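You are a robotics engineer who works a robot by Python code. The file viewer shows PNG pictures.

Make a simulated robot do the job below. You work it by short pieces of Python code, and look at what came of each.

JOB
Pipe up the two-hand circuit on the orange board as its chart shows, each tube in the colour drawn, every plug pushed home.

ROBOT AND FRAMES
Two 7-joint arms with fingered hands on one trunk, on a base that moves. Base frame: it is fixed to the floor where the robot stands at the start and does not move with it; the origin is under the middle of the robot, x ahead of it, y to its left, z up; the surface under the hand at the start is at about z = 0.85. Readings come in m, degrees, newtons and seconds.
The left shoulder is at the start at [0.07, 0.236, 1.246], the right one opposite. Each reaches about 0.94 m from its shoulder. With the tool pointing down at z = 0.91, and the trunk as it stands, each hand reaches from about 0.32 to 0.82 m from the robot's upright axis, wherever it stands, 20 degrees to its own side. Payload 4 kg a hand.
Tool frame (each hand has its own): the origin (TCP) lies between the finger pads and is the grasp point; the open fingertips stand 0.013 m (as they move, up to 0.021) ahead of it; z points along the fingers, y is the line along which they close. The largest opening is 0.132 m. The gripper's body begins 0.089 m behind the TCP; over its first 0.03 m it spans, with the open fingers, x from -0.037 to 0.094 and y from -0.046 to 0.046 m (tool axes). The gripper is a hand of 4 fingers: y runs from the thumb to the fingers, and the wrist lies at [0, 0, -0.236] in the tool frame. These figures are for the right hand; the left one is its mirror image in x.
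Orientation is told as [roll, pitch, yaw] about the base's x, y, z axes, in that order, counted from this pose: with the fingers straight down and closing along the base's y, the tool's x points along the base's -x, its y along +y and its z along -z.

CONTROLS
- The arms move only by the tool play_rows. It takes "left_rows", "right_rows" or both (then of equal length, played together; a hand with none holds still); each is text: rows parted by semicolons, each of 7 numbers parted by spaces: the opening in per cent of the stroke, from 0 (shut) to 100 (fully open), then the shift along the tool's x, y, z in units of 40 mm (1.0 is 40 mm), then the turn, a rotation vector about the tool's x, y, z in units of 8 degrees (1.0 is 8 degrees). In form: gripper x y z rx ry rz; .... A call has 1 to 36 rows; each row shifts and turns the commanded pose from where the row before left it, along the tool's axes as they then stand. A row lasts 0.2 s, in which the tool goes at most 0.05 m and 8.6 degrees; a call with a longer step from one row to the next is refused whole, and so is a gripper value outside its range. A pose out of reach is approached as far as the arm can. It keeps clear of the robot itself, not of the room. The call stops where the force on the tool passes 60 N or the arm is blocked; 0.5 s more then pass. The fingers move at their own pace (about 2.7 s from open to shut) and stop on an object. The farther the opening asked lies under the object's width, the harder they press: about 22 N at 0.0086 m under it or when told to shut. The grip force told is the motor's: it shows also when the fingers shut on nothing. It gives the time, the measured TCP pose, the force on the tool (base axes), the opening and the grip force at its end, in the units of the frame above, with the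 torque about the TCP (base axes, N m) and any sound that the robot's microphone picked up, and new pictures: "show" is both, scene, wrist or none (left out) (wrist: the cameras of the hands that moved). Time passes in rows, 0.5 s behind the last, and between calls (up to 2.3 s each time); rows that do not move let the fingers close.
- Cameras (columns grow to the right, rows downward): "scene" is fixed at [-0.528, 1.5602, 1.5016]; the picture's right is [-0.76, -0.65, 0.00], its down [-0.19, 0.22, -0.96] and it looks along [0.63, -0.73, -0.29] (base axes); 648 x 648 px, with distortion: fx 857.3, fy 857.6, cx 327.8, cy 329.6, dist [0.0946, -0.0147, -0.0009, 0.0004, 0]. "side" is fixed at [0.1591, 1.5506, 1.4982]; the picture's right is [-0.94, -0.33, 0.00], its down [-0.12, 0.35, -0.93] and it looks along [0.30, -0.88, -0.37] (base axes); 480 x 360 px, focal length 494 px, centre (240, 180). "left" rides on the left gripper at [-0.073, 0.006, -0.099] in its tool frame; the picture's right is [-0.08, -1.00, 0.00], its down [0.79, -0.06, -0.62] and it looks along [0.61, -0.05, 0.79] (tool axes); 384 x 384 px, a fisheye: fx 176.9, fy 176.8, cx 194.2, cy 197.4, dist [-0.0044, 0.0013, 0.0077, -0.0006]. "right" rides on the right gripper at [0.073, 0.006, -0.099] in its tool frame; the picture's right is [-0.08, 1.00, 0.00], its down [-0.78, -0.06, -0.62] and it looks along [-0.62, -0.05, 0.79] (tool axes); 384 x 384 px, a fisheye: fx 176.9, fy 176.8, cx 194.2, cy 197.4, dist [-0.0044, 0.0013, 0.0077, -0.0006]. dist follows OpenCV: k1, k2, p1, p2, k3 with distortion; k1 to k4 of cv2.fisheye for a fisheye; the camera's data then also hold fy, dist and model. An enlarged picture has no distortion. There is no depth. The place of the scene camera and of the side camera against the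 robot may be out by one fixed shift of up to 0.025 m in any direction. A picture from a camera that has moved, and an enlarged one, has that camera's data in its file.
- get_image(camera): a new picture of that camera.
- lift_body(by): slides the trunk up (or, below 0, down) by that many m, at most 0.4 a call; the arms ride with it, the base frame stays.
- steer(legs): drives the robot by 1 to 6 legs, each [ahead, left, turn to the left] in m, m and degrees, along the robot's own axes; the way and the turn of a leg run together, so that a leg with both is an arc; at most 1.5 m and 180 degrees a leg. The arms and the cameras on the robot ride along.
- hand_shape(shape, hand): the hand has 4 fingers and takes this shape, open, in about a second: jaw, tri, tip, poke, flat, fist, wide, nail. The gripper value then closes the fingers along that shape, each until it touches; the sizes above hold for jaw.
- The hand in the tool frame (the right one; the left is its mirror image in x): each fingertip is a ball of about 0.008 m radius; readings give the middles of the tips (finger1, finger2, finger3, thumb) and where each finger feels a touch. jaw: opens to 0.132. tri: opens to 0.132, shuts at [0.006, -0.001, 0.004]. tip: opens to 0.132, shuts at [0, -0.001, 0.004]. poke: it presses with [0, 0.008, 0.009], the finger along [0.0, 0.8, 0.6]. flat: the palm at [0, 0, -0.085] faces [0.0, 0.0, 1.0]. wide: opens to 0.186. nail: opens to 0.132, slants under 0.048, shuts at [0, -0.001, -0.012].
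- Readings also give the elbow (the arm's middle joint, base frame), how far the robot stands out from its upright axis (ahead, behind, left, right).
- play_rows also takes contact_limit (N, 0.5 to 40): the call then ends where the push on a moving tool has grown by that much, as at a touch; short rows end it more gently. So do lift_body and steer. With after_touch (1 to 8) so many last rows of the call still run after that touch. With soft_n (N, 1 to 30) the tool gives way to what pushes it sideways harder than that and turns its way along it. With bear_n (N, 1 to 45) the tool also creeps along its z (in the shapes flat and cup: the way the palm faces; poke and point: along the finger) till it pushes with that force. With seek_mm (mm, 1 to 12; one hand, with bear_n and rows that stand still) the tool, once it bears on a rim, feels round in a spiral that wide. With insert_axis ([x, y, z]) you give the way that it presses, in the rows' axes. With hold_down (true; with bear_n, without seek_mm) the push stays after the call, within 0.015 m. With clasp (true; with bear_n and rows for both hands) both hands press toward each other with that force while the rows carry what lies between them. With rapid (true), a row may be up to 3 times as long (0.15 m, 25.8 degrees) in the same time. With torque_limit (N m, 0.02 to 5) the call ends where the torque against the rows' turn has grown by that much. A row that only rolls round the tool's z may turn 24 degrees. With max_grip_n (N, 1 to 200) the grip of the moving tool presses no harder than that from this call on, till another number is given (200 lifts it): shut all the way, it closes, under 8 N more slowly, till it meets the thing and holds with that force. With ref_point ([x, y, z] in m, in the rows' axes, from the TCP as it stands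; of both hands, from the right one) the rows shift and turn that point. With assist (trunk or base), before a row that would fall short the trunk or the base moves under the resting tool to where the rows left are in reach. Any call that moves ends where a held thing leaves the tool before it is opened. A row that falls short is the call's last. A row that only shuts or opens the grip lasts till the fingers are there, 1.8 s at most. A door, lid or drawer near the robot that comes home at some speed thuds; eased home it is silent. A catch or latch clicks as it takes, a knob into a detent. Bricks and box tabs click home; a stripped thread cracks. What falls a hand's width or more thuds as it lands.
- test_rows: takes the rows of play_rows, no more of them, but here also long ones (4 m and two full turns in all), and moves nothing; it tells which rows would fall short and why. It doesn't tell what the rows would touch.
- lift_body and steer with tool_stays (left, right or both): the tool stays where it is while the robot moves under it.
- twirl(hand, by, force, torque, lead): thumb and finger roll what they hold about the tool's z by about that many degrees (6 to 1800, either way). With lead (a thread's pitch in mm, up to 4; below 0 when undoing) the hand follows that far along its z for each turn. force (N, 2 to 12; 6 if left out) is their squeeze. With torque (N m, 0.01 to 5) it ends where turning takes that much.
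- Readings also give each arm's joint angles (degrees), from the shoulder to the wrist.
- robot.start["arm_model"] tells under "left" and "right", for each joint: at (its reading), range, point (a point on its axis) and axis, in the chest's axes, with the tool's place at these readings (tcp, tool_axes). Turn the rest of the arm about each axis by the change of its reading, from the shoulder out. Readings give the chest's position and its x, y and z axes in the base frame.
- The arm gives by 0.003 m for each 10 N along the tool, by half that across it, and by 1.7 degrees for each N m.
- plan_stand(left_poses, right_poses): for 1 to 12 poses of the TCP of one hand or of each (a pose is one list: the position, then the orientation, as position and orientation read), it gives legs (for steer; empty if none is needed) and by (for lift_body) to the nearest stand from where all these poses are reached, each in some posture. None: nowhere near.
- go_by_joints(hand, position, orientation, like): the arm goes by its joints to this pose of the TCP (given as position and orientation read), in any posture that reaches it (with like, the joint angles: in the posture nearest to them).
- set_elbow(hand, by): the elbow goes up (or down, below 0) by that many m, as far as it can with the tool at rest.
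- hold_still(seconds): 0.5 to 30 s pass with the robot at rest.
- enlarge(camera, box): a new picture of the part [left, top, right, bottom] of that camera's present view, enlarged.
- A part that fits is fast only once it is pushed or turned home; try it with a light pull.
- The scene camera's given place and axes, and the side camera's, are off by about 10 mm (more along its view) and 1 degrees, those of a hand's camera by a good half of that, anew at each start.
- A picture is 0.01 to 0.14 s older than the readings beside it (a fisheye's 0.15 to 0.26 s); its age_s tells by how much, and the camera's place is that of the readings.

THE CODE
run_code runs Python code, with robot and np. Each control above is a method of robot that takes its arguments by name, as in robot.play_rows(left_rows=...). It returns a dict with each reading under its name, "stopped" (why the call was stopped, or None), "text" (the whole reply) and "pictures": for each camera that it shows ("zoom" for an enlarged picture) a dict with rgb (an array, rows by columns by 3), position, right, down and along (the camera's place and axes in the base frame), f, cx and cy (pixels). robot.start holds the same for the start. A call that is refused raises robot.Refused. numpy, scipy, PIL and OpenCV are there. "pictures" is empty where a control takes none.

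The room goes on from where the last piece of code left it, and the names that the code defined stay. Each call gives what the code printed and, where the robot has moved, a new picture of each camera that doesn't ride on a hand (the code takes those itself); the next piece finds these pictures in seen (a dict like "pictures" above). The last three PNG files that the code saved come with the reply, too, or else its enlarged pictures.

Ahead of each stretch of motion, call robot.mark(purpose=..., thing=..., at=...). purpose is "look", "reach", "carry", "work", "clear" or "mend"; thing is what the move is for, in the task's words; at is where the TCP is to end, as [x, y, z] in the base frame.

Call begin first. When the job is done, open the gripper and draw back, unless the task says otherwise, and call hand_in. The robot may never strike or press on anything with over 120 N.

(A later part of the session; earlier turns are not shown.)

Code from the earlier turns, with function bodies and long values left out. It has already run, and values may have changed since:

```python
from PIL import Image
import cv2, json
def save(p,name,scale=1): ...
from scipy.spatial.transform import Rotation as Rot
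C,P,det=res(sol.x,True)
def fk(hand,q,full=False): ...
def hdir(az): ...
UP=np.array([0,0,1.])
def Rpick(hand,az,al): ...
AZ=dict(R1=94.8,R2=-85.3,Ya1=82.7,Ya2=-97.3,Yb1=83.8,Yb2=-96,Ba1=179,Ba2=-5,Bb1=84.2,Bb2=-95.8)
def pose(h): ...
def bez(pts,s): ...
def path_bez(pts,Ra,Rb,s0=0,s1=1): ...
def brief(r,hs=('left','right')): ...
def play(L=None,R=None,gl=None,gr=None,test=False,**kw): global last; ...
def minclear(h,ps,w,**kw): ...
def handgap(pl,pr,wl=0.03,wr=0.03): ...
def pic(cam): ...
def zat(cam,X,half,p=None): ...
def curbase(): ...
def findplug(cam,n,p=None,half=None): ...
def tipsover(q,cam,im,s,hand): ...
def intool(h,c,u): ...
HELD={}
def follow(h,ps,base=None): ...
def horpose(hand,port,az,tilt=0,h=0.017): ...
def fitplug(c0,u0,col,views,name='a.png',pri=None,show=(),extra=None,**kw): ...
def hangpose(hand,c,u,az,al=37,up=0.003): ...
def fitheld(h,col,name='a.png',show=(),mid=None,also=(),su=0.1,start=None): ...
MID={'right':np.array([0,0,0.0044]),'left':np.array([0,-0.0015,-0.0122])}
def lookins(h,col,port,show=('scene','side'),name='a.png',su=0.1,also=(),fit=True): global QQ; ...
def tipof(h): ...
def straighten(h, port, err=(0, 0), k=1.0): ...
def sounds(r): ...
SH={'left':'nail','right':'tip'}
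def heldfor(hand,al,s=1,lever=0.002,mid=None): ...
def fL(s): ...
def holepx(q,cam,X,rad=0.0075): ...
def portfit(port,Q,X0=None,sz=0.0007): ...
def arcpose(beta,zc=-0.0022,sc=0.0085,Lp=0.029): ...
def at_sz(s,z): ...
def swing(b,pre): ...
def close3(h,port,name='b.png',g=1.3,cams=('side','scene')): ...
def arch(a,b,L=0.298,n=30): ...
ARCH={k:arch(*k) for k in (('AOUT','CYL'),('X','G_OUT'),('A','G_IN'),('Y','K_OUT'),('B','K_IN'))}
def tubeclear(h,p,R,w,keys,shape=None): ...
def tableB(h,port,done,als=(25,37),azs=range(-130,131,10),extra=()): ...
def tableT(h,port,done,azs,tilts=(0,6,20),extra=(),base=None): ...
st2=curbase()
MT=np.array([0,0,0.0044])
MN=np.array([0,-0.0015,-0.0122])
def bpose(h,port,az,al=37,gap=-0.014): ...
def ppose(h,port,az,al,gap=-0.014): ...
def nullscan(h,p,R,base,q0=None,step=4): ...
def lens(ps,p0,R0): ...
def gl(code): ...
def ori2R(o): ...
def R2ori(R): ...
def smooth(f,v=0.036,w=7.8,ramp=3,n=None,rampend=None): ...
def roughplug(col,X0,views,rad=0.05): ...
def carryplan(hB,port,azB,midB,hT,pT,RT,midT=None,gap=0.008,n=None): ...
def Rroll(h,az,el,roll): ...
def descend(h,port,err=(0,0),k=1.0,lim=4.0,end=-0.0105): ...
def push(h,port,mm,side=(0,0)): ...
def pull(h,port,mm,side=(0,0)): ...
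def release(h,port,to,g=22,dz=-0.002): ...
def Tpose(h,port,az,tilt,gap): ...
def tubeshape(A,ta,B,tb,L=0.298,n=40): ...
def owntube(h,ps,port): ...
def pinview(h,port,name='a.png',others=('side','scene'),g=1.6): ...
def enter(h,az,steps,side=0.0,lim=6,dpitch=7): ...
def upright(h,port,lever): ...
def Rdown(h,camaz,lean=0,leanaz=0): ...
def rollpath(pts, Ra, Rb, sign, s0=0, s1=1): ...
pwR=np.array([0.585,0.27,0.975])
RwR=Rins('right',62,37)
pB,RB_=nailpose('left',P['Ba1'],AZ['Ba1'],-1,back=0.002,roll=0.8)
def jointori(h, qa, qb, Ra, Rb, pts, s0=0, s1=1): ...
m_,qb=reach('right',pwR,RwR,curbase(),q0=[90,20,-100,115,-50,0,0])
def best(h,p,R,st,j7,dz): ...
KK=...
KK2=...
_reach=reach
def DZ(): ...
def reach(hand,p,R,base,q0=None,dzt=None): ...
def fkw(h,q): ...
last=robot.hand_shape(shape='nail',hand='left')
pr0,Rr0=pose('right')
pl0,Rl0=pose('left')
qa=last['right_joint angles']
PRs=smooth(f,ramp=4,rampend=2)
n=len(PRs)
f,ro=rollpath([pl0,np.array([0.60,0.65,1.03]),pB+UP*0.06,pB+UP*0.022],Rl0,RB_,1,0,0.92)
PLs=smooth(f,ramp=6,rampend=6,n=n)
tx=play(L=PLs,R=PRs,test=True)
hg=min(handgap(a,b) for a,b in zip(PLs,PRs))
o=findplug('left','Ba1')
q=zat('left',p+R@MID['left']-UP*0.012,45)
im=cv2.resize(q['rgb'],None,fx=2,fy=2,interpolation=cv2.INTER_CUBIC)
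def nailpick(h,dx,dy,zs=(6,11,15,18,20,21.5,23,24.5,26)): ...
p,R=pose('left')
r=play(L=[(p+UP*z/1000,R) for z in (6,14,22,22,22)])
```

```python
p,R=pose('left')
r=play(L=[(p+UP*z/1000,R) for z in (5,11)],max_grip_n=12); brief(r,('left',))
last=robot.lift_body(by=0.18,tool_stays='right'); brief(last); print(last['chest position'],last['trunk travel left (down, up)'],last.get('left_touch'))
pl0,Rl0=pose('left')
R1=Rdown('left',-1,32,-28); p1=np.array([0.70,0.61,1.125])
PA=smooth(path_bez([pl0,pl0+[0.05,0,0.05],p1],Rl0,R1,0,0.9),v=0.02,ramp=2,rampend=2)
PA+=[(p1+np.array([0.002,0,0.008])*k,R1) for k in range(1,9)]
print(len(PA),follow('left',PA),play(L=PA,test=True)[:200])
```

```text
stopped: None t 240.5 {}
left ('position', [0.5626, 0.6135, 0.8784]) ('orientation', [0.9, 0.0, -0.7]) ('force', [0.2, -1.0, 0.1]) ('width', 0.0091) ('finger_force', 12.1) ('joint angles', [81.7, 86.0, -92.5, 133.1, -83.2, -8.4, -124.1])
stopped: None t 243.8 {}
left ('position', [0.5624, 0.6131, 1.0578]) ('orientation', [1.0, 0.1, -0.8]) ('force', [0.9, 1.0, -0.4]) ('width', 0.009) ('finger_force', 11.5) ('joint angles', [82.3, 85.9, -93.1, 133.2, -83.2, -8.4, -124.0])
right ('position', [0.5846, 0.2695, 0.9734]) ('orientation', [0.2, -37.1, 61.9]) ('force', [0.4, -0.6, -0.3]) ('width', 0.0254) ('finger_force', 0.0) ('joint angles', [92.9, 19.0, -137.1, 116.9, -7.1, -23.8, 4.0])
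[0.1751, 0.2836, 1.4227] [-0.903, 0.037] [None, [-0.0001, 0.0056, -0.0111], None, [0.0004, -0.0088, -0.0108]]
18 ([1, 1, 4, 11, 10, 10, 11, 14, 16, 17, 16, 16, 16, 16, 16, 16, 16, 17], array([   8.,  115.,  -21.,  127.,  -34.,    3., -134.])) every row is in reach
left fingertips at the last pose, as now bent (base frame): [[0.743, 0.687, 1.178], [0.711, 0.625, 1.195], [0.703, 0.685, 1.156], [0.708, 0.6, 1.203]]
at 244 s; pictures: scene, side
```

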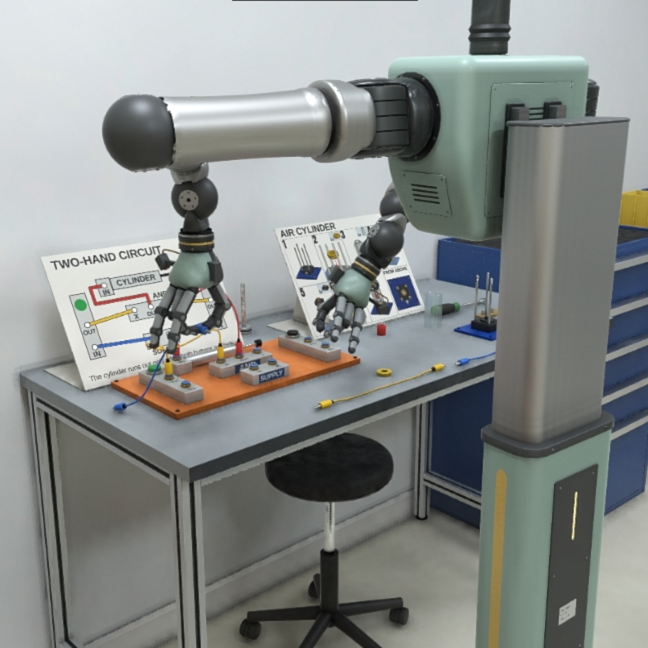

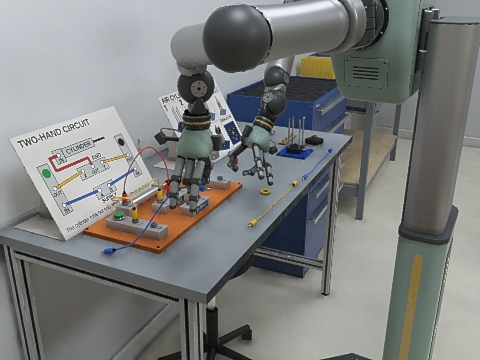

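```python
PA=smooth(path_bez([pl0,pl0+[0.05,0,0.05],p1],Rl0,R1,0,0.9),v=0.02,ramp=2,rampend=1.5)+[(p1+np.array([0.002,0,0.0075])*k,R1) for k in range(1,11)]
pa1=PA[-1][0]
def spinf(s):
    ca=-1+266*s; la=-28-67*s; ln=32+8*s
    H=bez([pa1[:2]+0.055*hdir(-1)[:2],(0.68,0.62),(0.60,0.56),(0.612,0.375)],s)
    return np.r_[H-0.055*hdir(ca)[:2],pa1[2]+0.02*np.sin(np.pi*s)-0.025*s],Rdown('left',ca,ln,la)
PS=smooth(spinf,v=0.03,w=8.3,ramp=3,rampend=3); print(len(PS))
q=follow('left',PA)[1]; ms=[]
for p,R in PS:
    m_,q=reach('left',p,R,curbase(),q0=q); ms.append(int(m_))
print(ms,q.round(0),PS[-1][0]); print(play(L=PA[::3]+[PA[-1]]+PS[1::2]+[PS[-1]],test=True)[:400]); print(min(handgap(x,pose('right')) for x in PS))
```

```text
37
[17, 16, 15, 14, 14, 13, 13, 12, 12, 13, 13, 13, 14, 15, 16, 16, 17, 18, 19, 20, 21, 21, 22, 22, 22, 22, 22, 22, 22, 21, 20, 20, 19, 18, 17, 17, 17] [-32. 109.  20. 127. -36.  28. 151.] [0.6168 0.4298 1.175 ]
every row is in reach
left fingertips at the last pose, as now bent (base frame): [[0.692, 0.405, 1.189], [0.628, 0.437, 1.184], [0.695, 0.44, 1.159], [0.602, 0.441, 1.186]]
(193, 'tip', 'back')
at 244 s; pictures: scene, side
```

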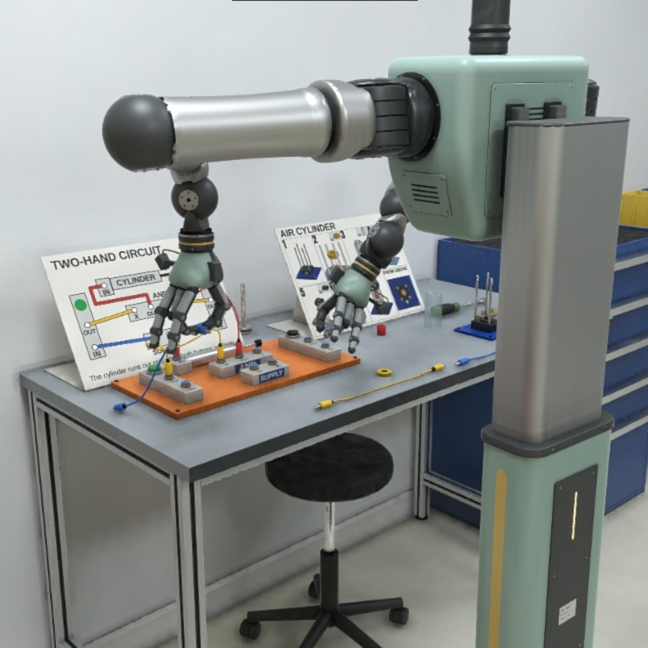

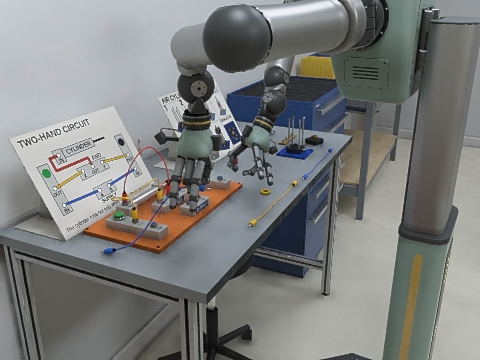

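```python
r=play(L=PA); brief(r,('left',)); print(sounds(r),r.get('left_touch'))
PS=smooth(spinf,v=0.03,w=8.45,ramp=2.5,rampend=2.5); print(len(PS),lens(PS,*pose('left')))
save(zat('side',np.array([0.77,0.61,0.93]),45),'b.png',2)
c0=roughplug('B',np.array([0.77,0.605,0.92]),('scene','side')); print(c0)
assert c0[2]>0.89
d=pose('left')[0]-pa1
r=play(L=[(p+d,R) for p,R in PS]); brief(r,('left',)); print(sounds(r),r.get('left_touch'))
save(pic('right'),'a.png',2.5)
```

```text
stopped: None t 248.9 {}
left ('position', [0.7192, 0.6114, 1.2013]) ('orientation', [-16.1, -28.3, 3.1]) ('force', [-1.4, 0.4, 0.9]) ('width', 0.0088) ('finger_force', 11.9) ('joint angles', [88.5, 95.8, -79.2, 125.6, -65.9, -1.4, -140.4])
[] [None, [0.0002, 0.0061, -0.0112], None, [-0.0005, -0.0096, -0.0109]]
36 (np.float64(0.01536519652701536), np.float64(8.38442439727917))
['scene', 'side'] [-0.5  1.5  0.3 -1.5  0.3  0.1  0.2]
[0.7953 0.6117 0.9353]
stopped: None t 260.3 {}
left ('position', [0.6162, 0.4332, 1.1746]) ('orientation', [0.2, -40.0, -95.0]) ('force', [0.4, -0.4, -0.1]) ('width', 0.0084) ('finger_force', 12.2) ('joint angles', [87.4, 83.3, -87.1, 127.3, -58.0, 24.6, 146.2])
[] [None, [0.0003, 0.0055, -0.011], None, [-0.0005, -0.0086, -0.0113]]
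at 261 s; pictures: scene, side, b.png, a.png
```

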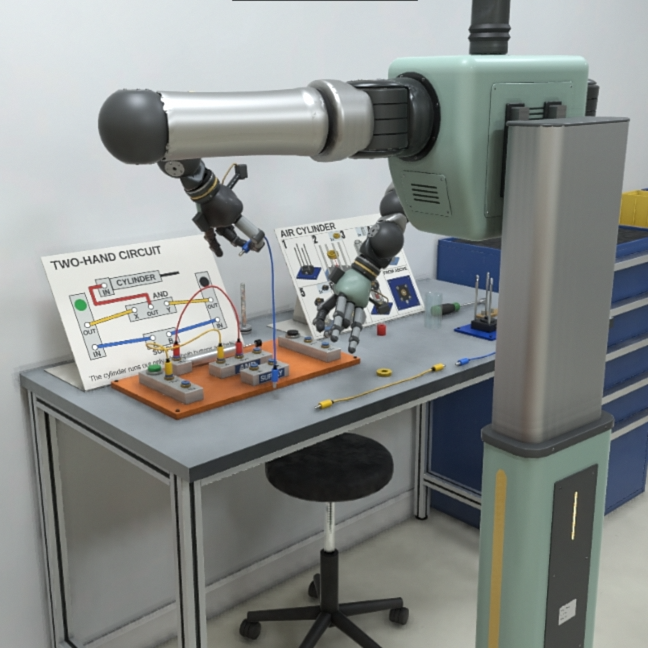

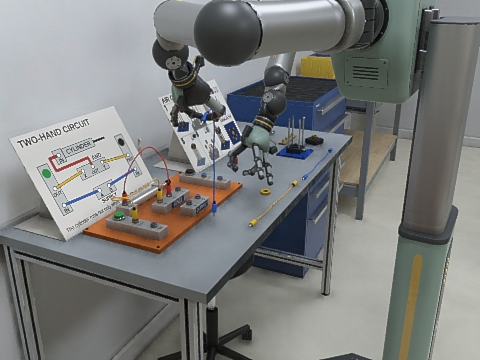

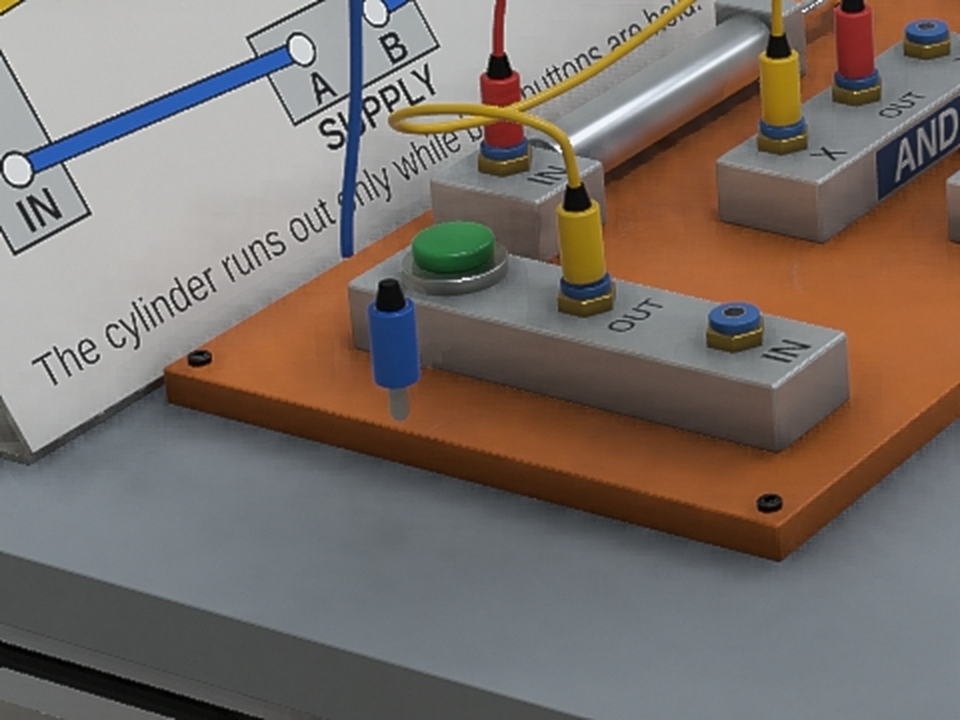

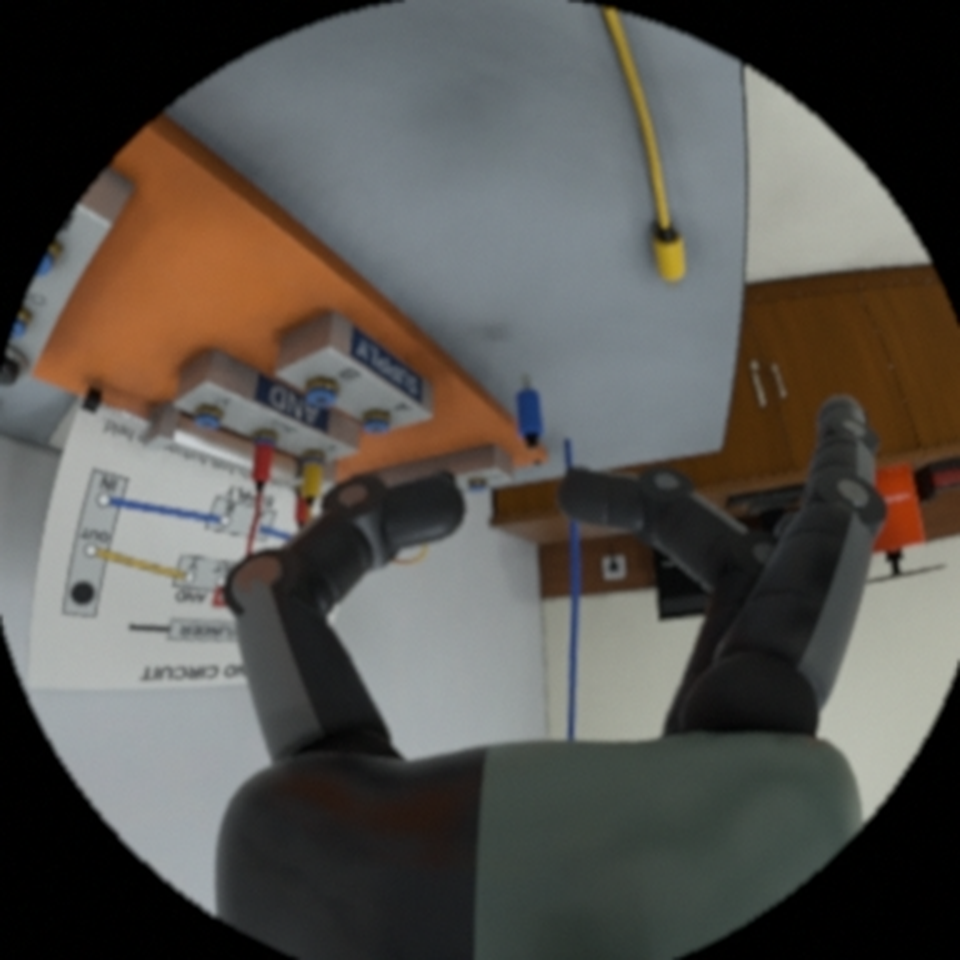

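```python
robot.mark(purpose='reach',thing='hanging plug of the blue tube',at=[0.61,0.37,0.91])
last=robot.hand_shape(shape='tip',hand='right'); SH['right']='tip'; MID['right']=MT.copy()
last=robot.hold_still(seconds=7)
for i in range(3): c0=roughplug('B',np.array([0.612,0.375,0.91]),('right','side'),rad=0.04); print(c0)
c,u,Q=fitplug(c0,-UP,'B',['right','side'],show=('scene',))
```

```text
['right', 'side'] [-0.3  0.3  0.3  0.3  0.   0.  -0.1]
[0.6141 0.3759 0.9024]
['right', 'side'] [-0.3  0.3  0.3  0.3  0.   0.  -0.1]
[0.6141 0.3759 0.9024]
['right', 'side'] [-0.3  0.3  0.3  0.3  0.   0.  -0.1]
[0.6141 0.3759 0.9024]
plug [0.6143 0.3762 0.9041] az 86.9 el -86.8 [74, 75, array([ 0.001, -0.021])] med 0.06
at 269 s; pictures: scene, side, a.png
```

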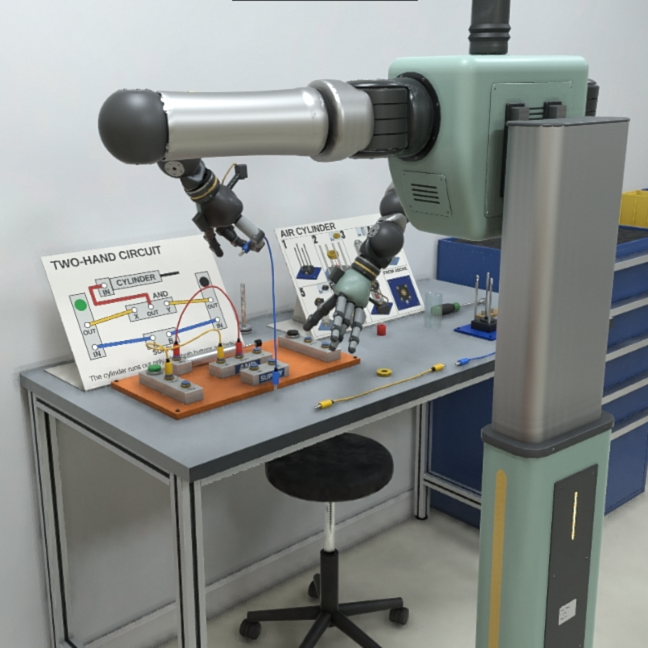

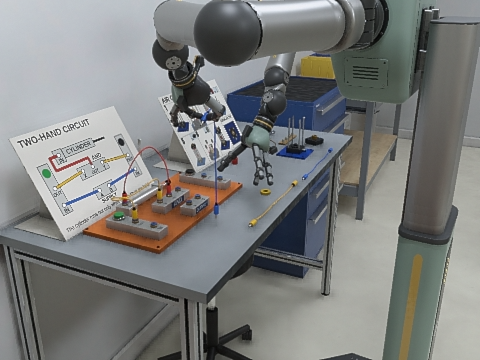

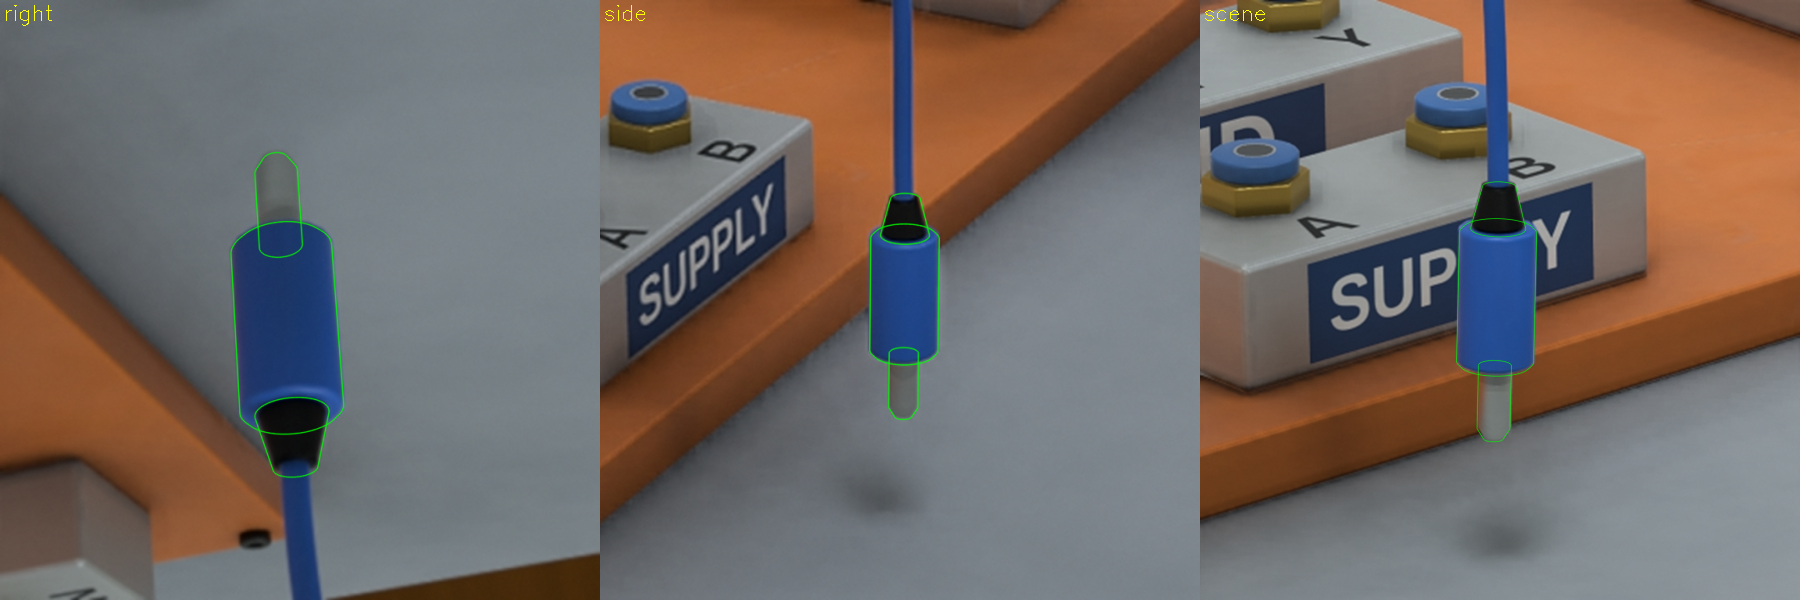

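```python
def goto_hang(h,c,u,az,col,views,n=15):
    p0_,R0_=pose(h); pb,Rb_=hangpose(h,c,u,az,al=37,up=0.0035)
    ps=smooth(path_bez([p0_,pb-hdir(az)*0.05+UP*0.015,pb-hdir(az)*0.02,pb],R0_,Rb_,0,0.7),ramp=2,rampend=6,n=n); ps+=[ps[-1]]*2
    tx=play(**{h[0].upper():ps},test=True); mc=minclear(h,ps,0.03); print(tx[:60],mc); assert tx.startswith('every') and mc[0]>8
    r=play(**{h[0].upper():ps,'g'+h[0]:22}); brief(r,(h,))
    c,u,Q=fitplug(c,u,col,views,show=[v for v in ('scene','side') if v not in views],su=0.1); p,R=pose(h); ct,ut=intool(h,c,u); d=ct-np.array([0,-0.0008,0.0043])
    print('in tool',(ct*1000).round(1),'along %.1f across %.1f side %.1f'%(d@ut*1000,d@np.cross([0,1,0],ut)*1000,d[1]*1000)); return c,u
c,u=goto_hang('right',c,u,62,'B',['right','side'])
```

```text
every row is in reach
right fingertips at the last pose, as  (np.float64(47.3), 'table', 'idle', 13)
stopped: None t 272.9 {}
right ('position', [0.6132, 0.3743, 0.9098]) ('orientation', [1.8, -40.0, 61.0]) ('force', [-0.1, -0.4, 0.1]) ('width', 0.0292) ('finger_force', 0.0) ('joint angles', [73.5, 9.2, -124.1, 96.0, -11.6, -22.6, -2.6])
plug [0.6138 0.3776 0.9038] az 78.1 el -84.6 [75, 66, array([-0.031, -0.074])] med 0.05
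in tool [1.4 0.8 6.6] along 2.7 across -0.2 side 1.6
at 273 s; pictures: scene, side, a.png
```

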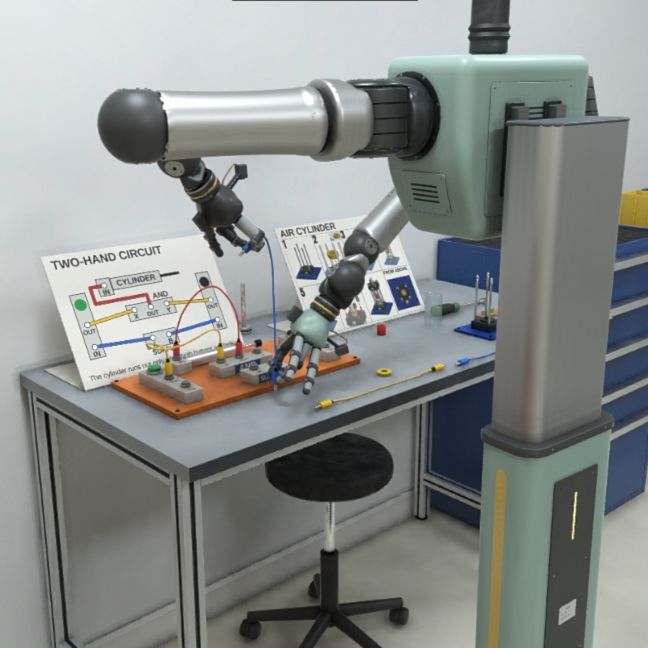

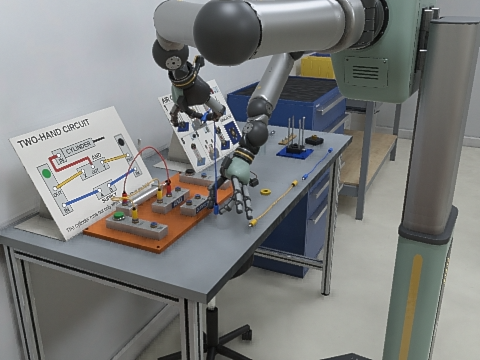

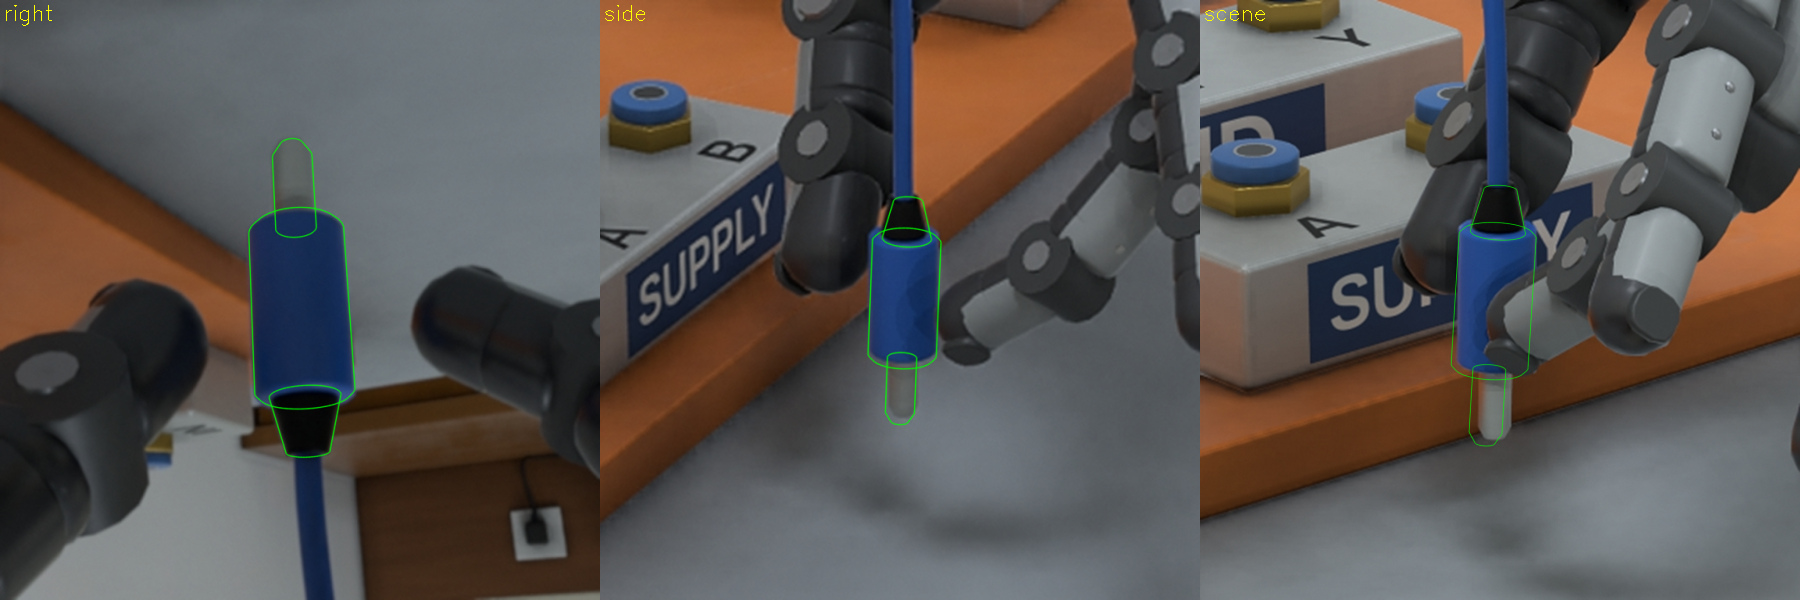

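```python
def pinch(h,c,u,col,views):
    p,R=pose(h); r=play(**{h[0].upper():[(p,R)]*2,'g'+h[0]:0},max_grip_n=7); brief(r,(h,)); print(r.get(h+'_touch'))
    assert 0.009<r[h+'_width']<0.015
    c,u,Q=fitplug(c,u,col,views,show=[v for v in ('scene','side',h) if v not in views],su=0.06); HELD[h]=intool(h,c,u); print(HELD[h]); return c,u
c,u=pinch('right',np.array([0.6143,0.3762,0.9041]),np.array([0.003,0.055,-0.9985]),'B',['right','side','scene'])
ARCH[('X','G_OUT')]=np.array([bez([P['X']+UP*0.034,P['X']+UP*0.12,(0.87,0.42,0.94),(0.95,0.58,0.95),(0.80,0.50,1.0),P['G_OUT']+UP*0.034],s) for s in np.linspace(0,1,31)])
CL,CR=carryplan('right','A',35,[(0.625,0.37,0.96),(0.68,0.345,0.965)],'left',(0.69,0.45,1.15),Rpick('left',-88,35),[(0.64,0.44,1.21)])
```

```text
stopped: None t 274.6 {}
right ('position', [0.6131, 0.3744, 0.9099]) ('orientation', [1.8, -40.0, 61.0]) ('force', [-0.2, -0.2, 0.3]) ('width', 0.0091) ('finger_force', 7.3) ('joint angles', [73.5, 9.2, -124.1, 96.1, -11.6, -22.6, -2.6])
[None, [0.0009, 0.0082, 0.0042], None, [0.0011, -0.0069, 0.0028]]
plug [0.6121 0.3774 0.906 ] az 86.1 el -88.9 [77, 50, 57, array([-0.015, -0.012, -0.017])] med 0.05
(array([0.0009, 0.0022, 0.0044]), array([ 0.6288, -0.0159,  0.7774]))
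9 cone gap [272, 267, 259, 248, 240, 236, 238, 242, 243]
clear B (np.float64(28.0), 'A', 'tip', 8) T (np.float64(188.8), 'plugG_OUT', 'idle', 8) tubes (62, 'AOUT2', 'act') (142, 'AOUT17', 'idle')
hands (139, 'tip', 'back') ([18, 19, 21, 25, 28, 31, 33, 34, 35], array([ 43.,  79., -51., 109., -49.,  32., 136.])) ([40, 41, 41, 40, 38, 37, 36, 35, 35], array([ 38.,  13., -70.,  89., -31., -49., -25.]))
every row is in reach
left fingertips at the last pose, as now bent (base frame): [[0.768, 0.436, 1.167], [0.7, 0.458, 1.157], [0.766, 0.462, 1.13], [0.674, 0.459, 1.158]]
right fingertips at the last pose, as now bent (base frame): [[0.645, 0.402, 0.93], [0.709, 0.349, 0.937], [0.677, 0.42, 0.959], [0.723, 0.326, 0.937]]
at 275 s; pictures: scene, side, a.png
```

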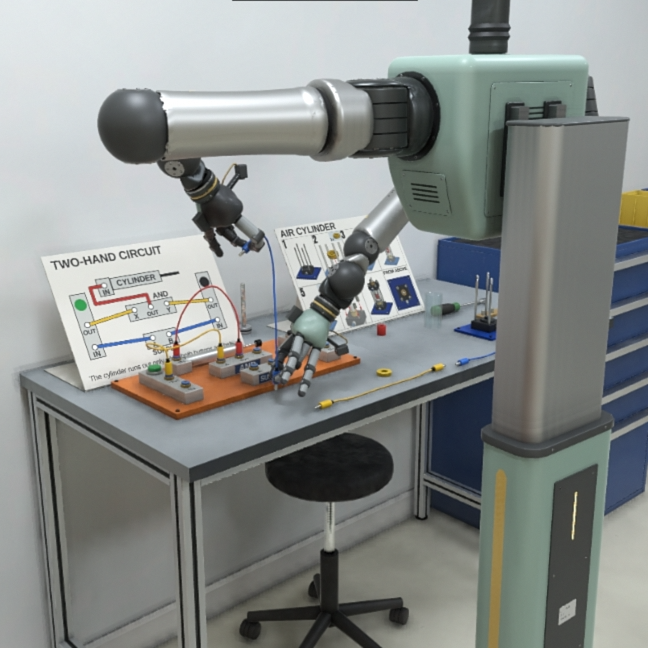

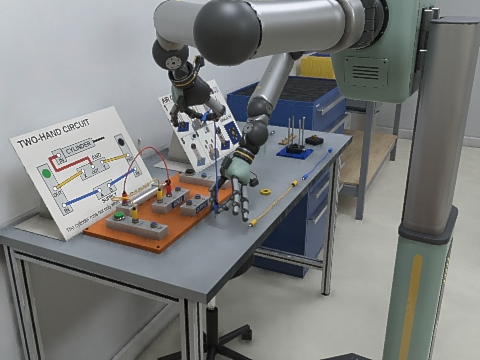

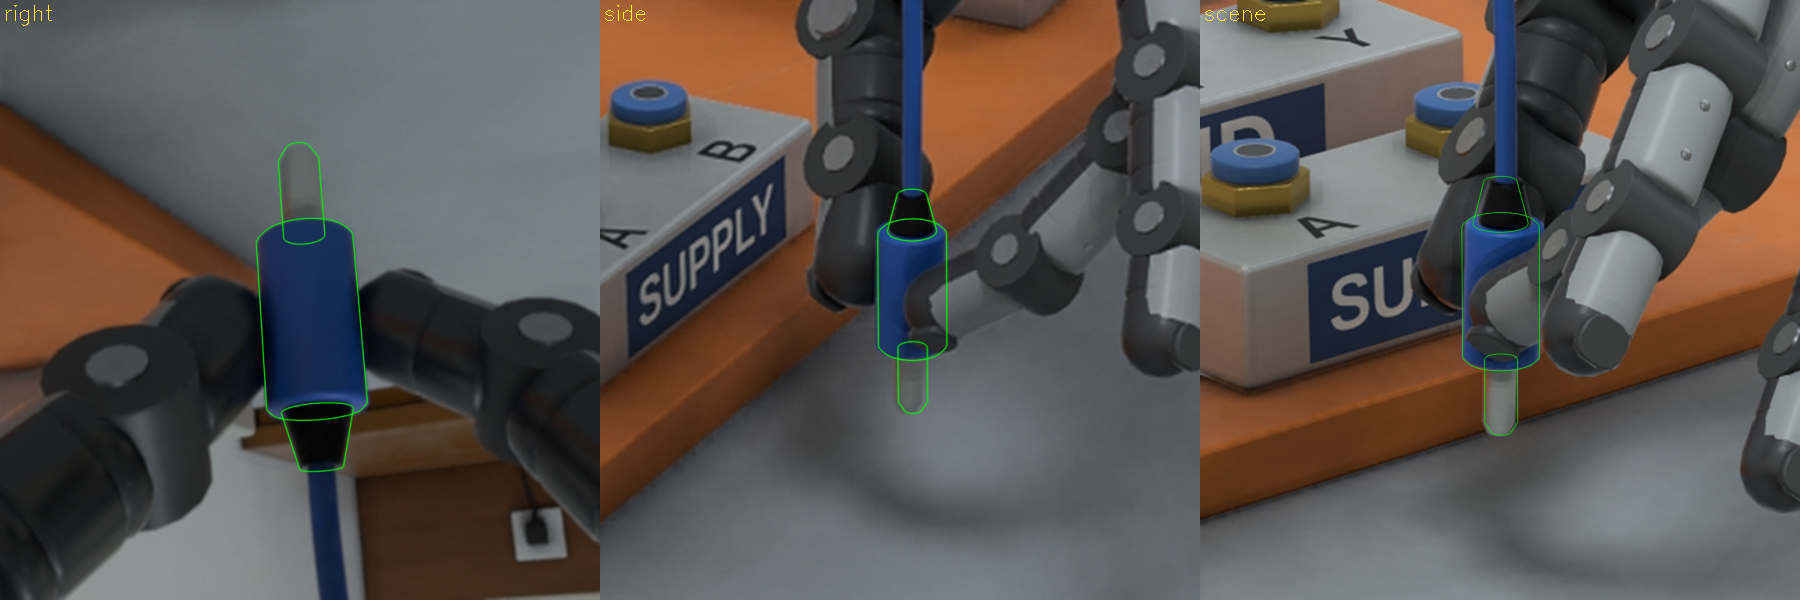

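```python
CL,CR=carryplan('right','A',35,[(0.625,0.37,0.96),(0.68,0.345,0.965)],'left',(0.69,0.45,1.14),Rpick('left',-88,35),[(0.64,0.44,1.21)],n=11)
robot.mark(purpose='carry',thing='blue tube plug to SUPPLY A',at=[float(v) for v in CR[-1][0]])
r=play(L=CL,R=CR,max_grip_n=12); brief(r); print(sounds(r),r.get('left_touch'),r.get('right_touch'))
c,u=lookins('right','B','A',fit=True,su=0.06,also=('scene','side'),show=('scene','side'))
```

```text
11 cone gap [273, 269, 263, 253, 243, 236, 230, 228, 231, 233, 234]
clear B (np.float64(28.0), 'A', 'tip', 10) T (np.float64(178.9), 'plugG_OUT', 'idle', 10) tubes (62, 'AOUT2', 'act') (136, 'AOUT17', 'idle')
hands (135, 'tip', 'back') ([18, 19, 20, 23, 26, 28, 31, 33, 34, 35, 34], array([ 39.,  78., -48., 108., -50.,  32., 135.])) ([40, 41, 40, 40, 39, 38, 37, 36, 35, 35, 35], array([ 37.,  13., -69.,  89., -31., -50., -25.]))
every row is in reach
left fingertips at the last pose, as now bent (base frame): [[0.768, 0.436, 1.158], [0.7, 0.458, 1.147], [0.766, 0.462, 1.12], [0.674, 0.459, 1.148]]
right fingertips at the last pose, as now bent (base frame): [[0.646, 0.402, 0.93], [0.709, 0.349, 0.937], [0.677, 0.42, 0.959], [0.723, 0.326, 0.937]]
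stopped: None t 277.4 {}
left ('position', [0.6903, 0.4501, 1.1405]) ('orientation', [-0.2, -54.9, -88.0]) ('force', [-0.8, -0.7, -0.4]) ('width', 0.0078) ('finger_force', 11.6) ('joint angles', [76.7, 82.2, -91.5, 110.4, -38.1, 34.1, 139.5])
right ('position', [0.7123, 0.3374, 0.9394]) ('orientation', [1.2, -39.1, 33.1]) ('force', [-0.5, -0.5, 0.2]) ('width', 0.0096) ('finger_force', 12.5) ('joint angles', [74.0, 8.3, -115.2, 91.2, -24.4, -35.9, 21.2])
[] [None, [0.0, 0.0051, -0.0102], None, [-0.0001, -0.0083, -0.0108]] [None, [0.0017, 0.0077, 0.0044], None, [0.0009, -0.006, 0.0028]]
held [0.9 2.4 3. ] alpha 36.0 skew -2.4 [76, 38, 10, array([-0.03 , -0.003, -0.045])] 0.05
tip-port mm [-0.6  0.7  8.8] lean deg [3.4 0.4]
at 277 s; pictures: scene, side, a.png
```

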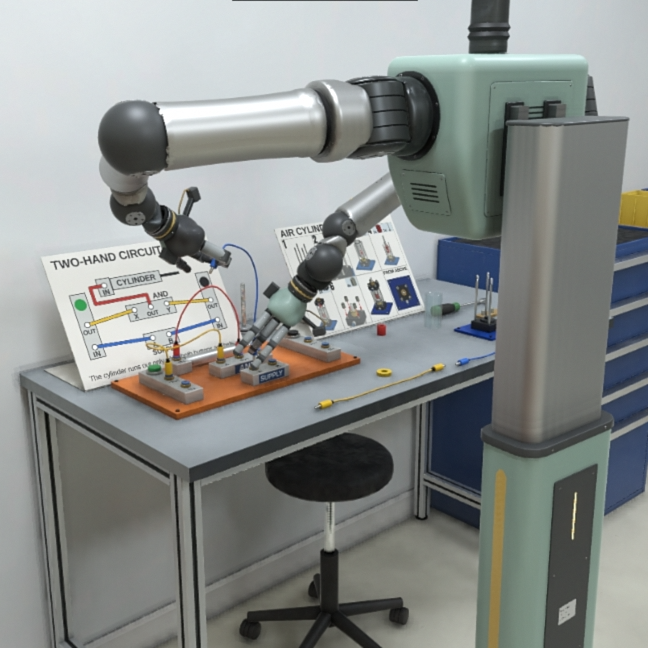

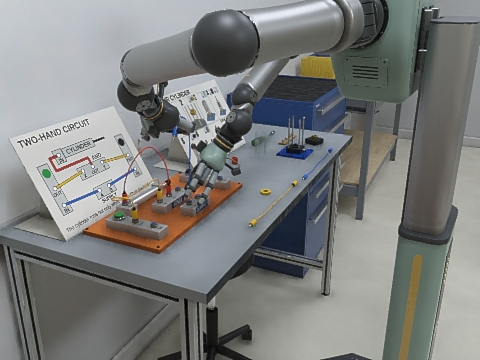

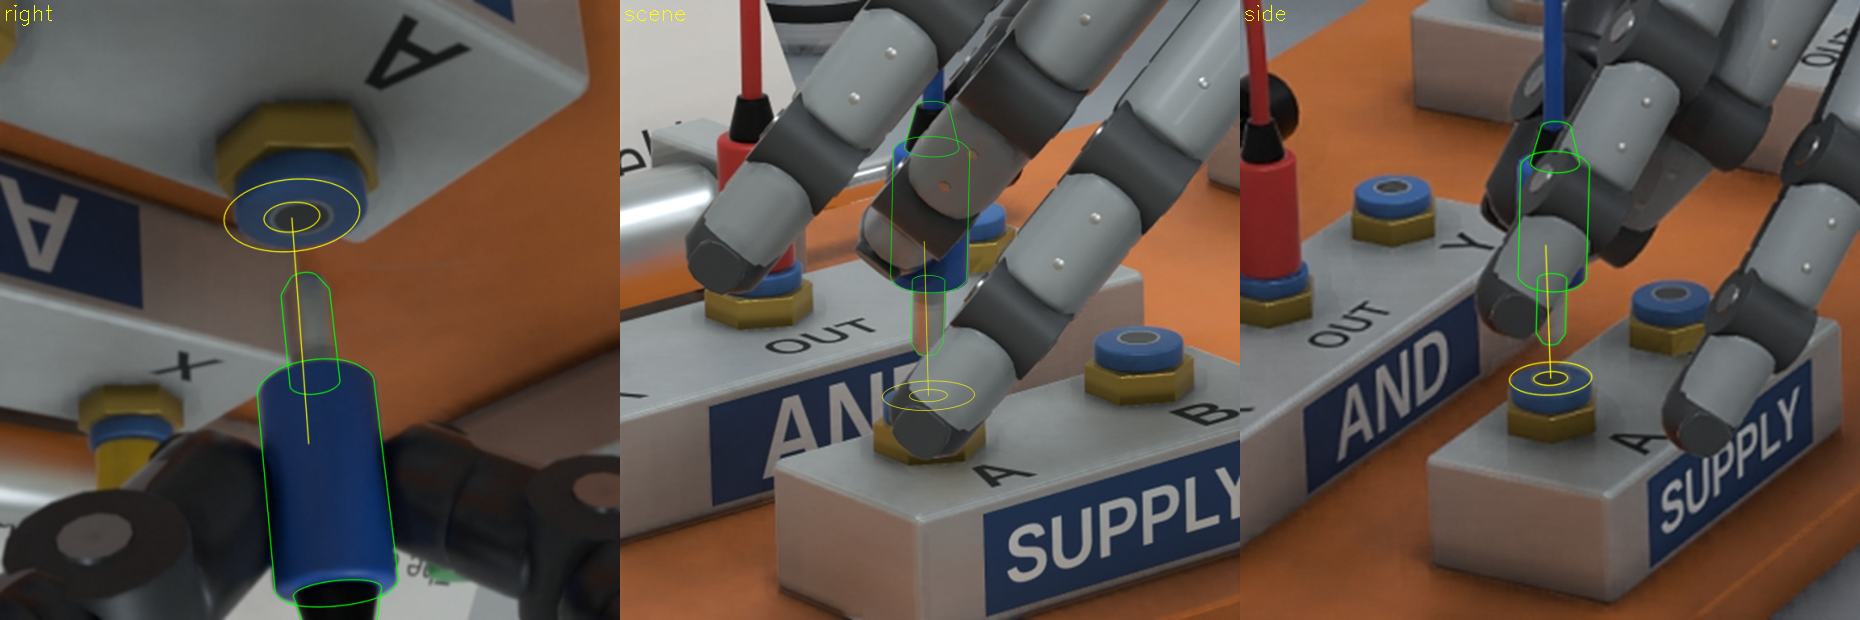

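```python
r=descend('right','A',err=(0.0006,-0.0008),k=0.7)
tip,u=tipof('right')
if r['stopped'] and (tip-P['A'])[2]<-0.0035:
    r=push('right','A',14.5)
close3('right','A')
```

```text
stopped: stopped in row 12 (right hand): the force on the tool changed by as much as was asked; the commanded pose now lies on the row's line, as far along as the tool got t 280.3 {}
right ('position', [0.7145, 0.3367, 0.926]) ('orientation', [2.4, -36.9, 32.6]) ('force', [-1.0, 0.8, -0.2]) ('width', 0.0105) ('finger_force', 11.8) ('joint angles', [72.9, 7.4, -114.5, 88.0, -26.1, -33.1, 21.2])
["stopped in row 12 (right hand): the force on the tool changed by as much as was asked; the commanded pose now lies on the row's line, as far along as the tool got"]
tip-port [ 0.3 -0.2 -4.7]
stopped: None t 282.8 {'heard': 'snap'}
right ('position', [0.7144, 0.3378, 0.9165]) ('orientation', [2.7, -37.0, 32.2]) ('force', [-1.3, 1.7, 9.8]) ('width', 0.011) ('finger_force', 22.0) ('joint angles', [71.7, 7.0, -115.0, 86.2, -24.4, -32.4, 20.0])
['heard: snap'] [-1.07, 2.12, 9.99] [None, [0.0011, 0.008, 0.0043], None, [-0.0006, -0.0058, 0.0019]]
at 283 s; pictures: scene, side, b.png
```

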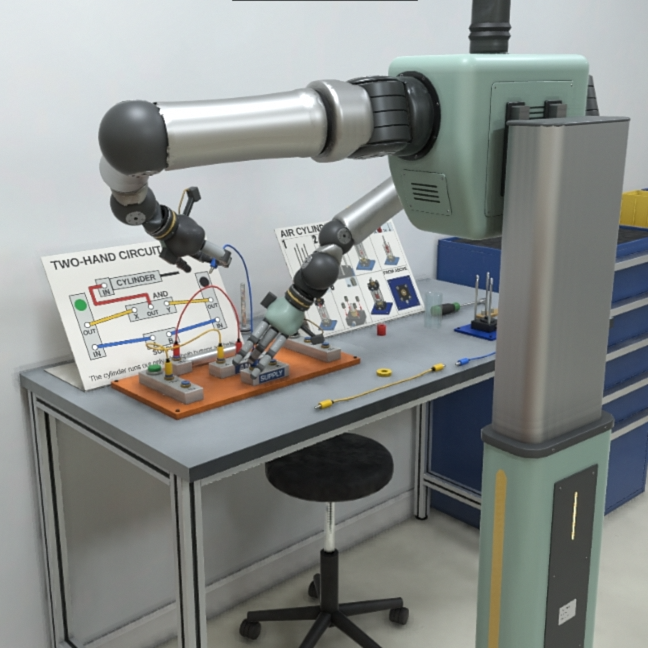

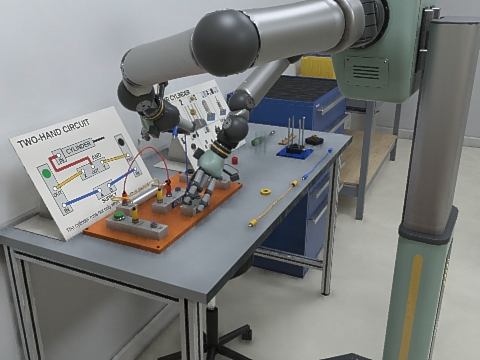

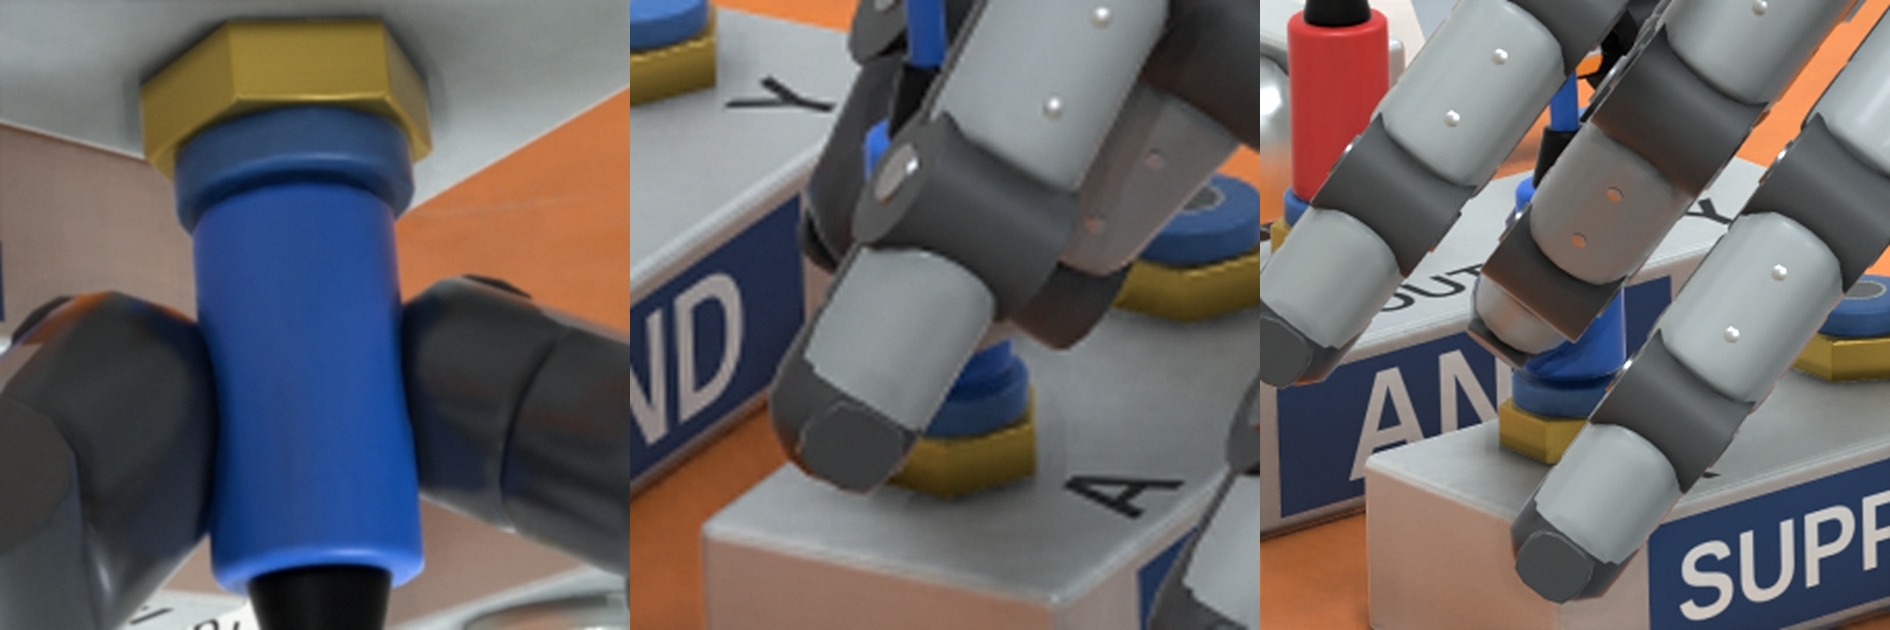

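```python
r=push('right','A',3.5,side=(-0.0005,0.0008)); close3('right','A',name='a.png')
r=pull('right','A',9.5); close3('right','A',name='b.png')
```

```text
stopped: None t 283.9 {}
right ('position', [0.7155, 0.3371, 0.9161]) ('orientation', [2.7, -37.1, 32.2]) ('force', [-1.0, 2.4, 13.6]) ('width', 0.0111) ('finger_force', 21.5) ('joint angles', [71.5, 7.0, -115.1, 86.1, -24.0, -32.5, 19.8])
[] [-0.4, 2.16, 13.5] [None, [0.0005, 0.0079, 0.0039], None, [0.001, -0.0052, 0.0028]]
stopped: None t 285.4 {}
right ('position', [0.7146, 0.3387, 0.9168]) ('orientation', [2.4, -36.6, 32.3]) ('force', [0.8, 3.6, -1.4]) ('width', 0.0107) ('finger_force', 22.2) ('joint angles', [71.7, 7.0, -114.7, 86.5, -25.3, -32.8, 20.3])
[] [0.53, 2.97, -1.32]
at 285 s; pictures: scene, side, a.png, b.png
```

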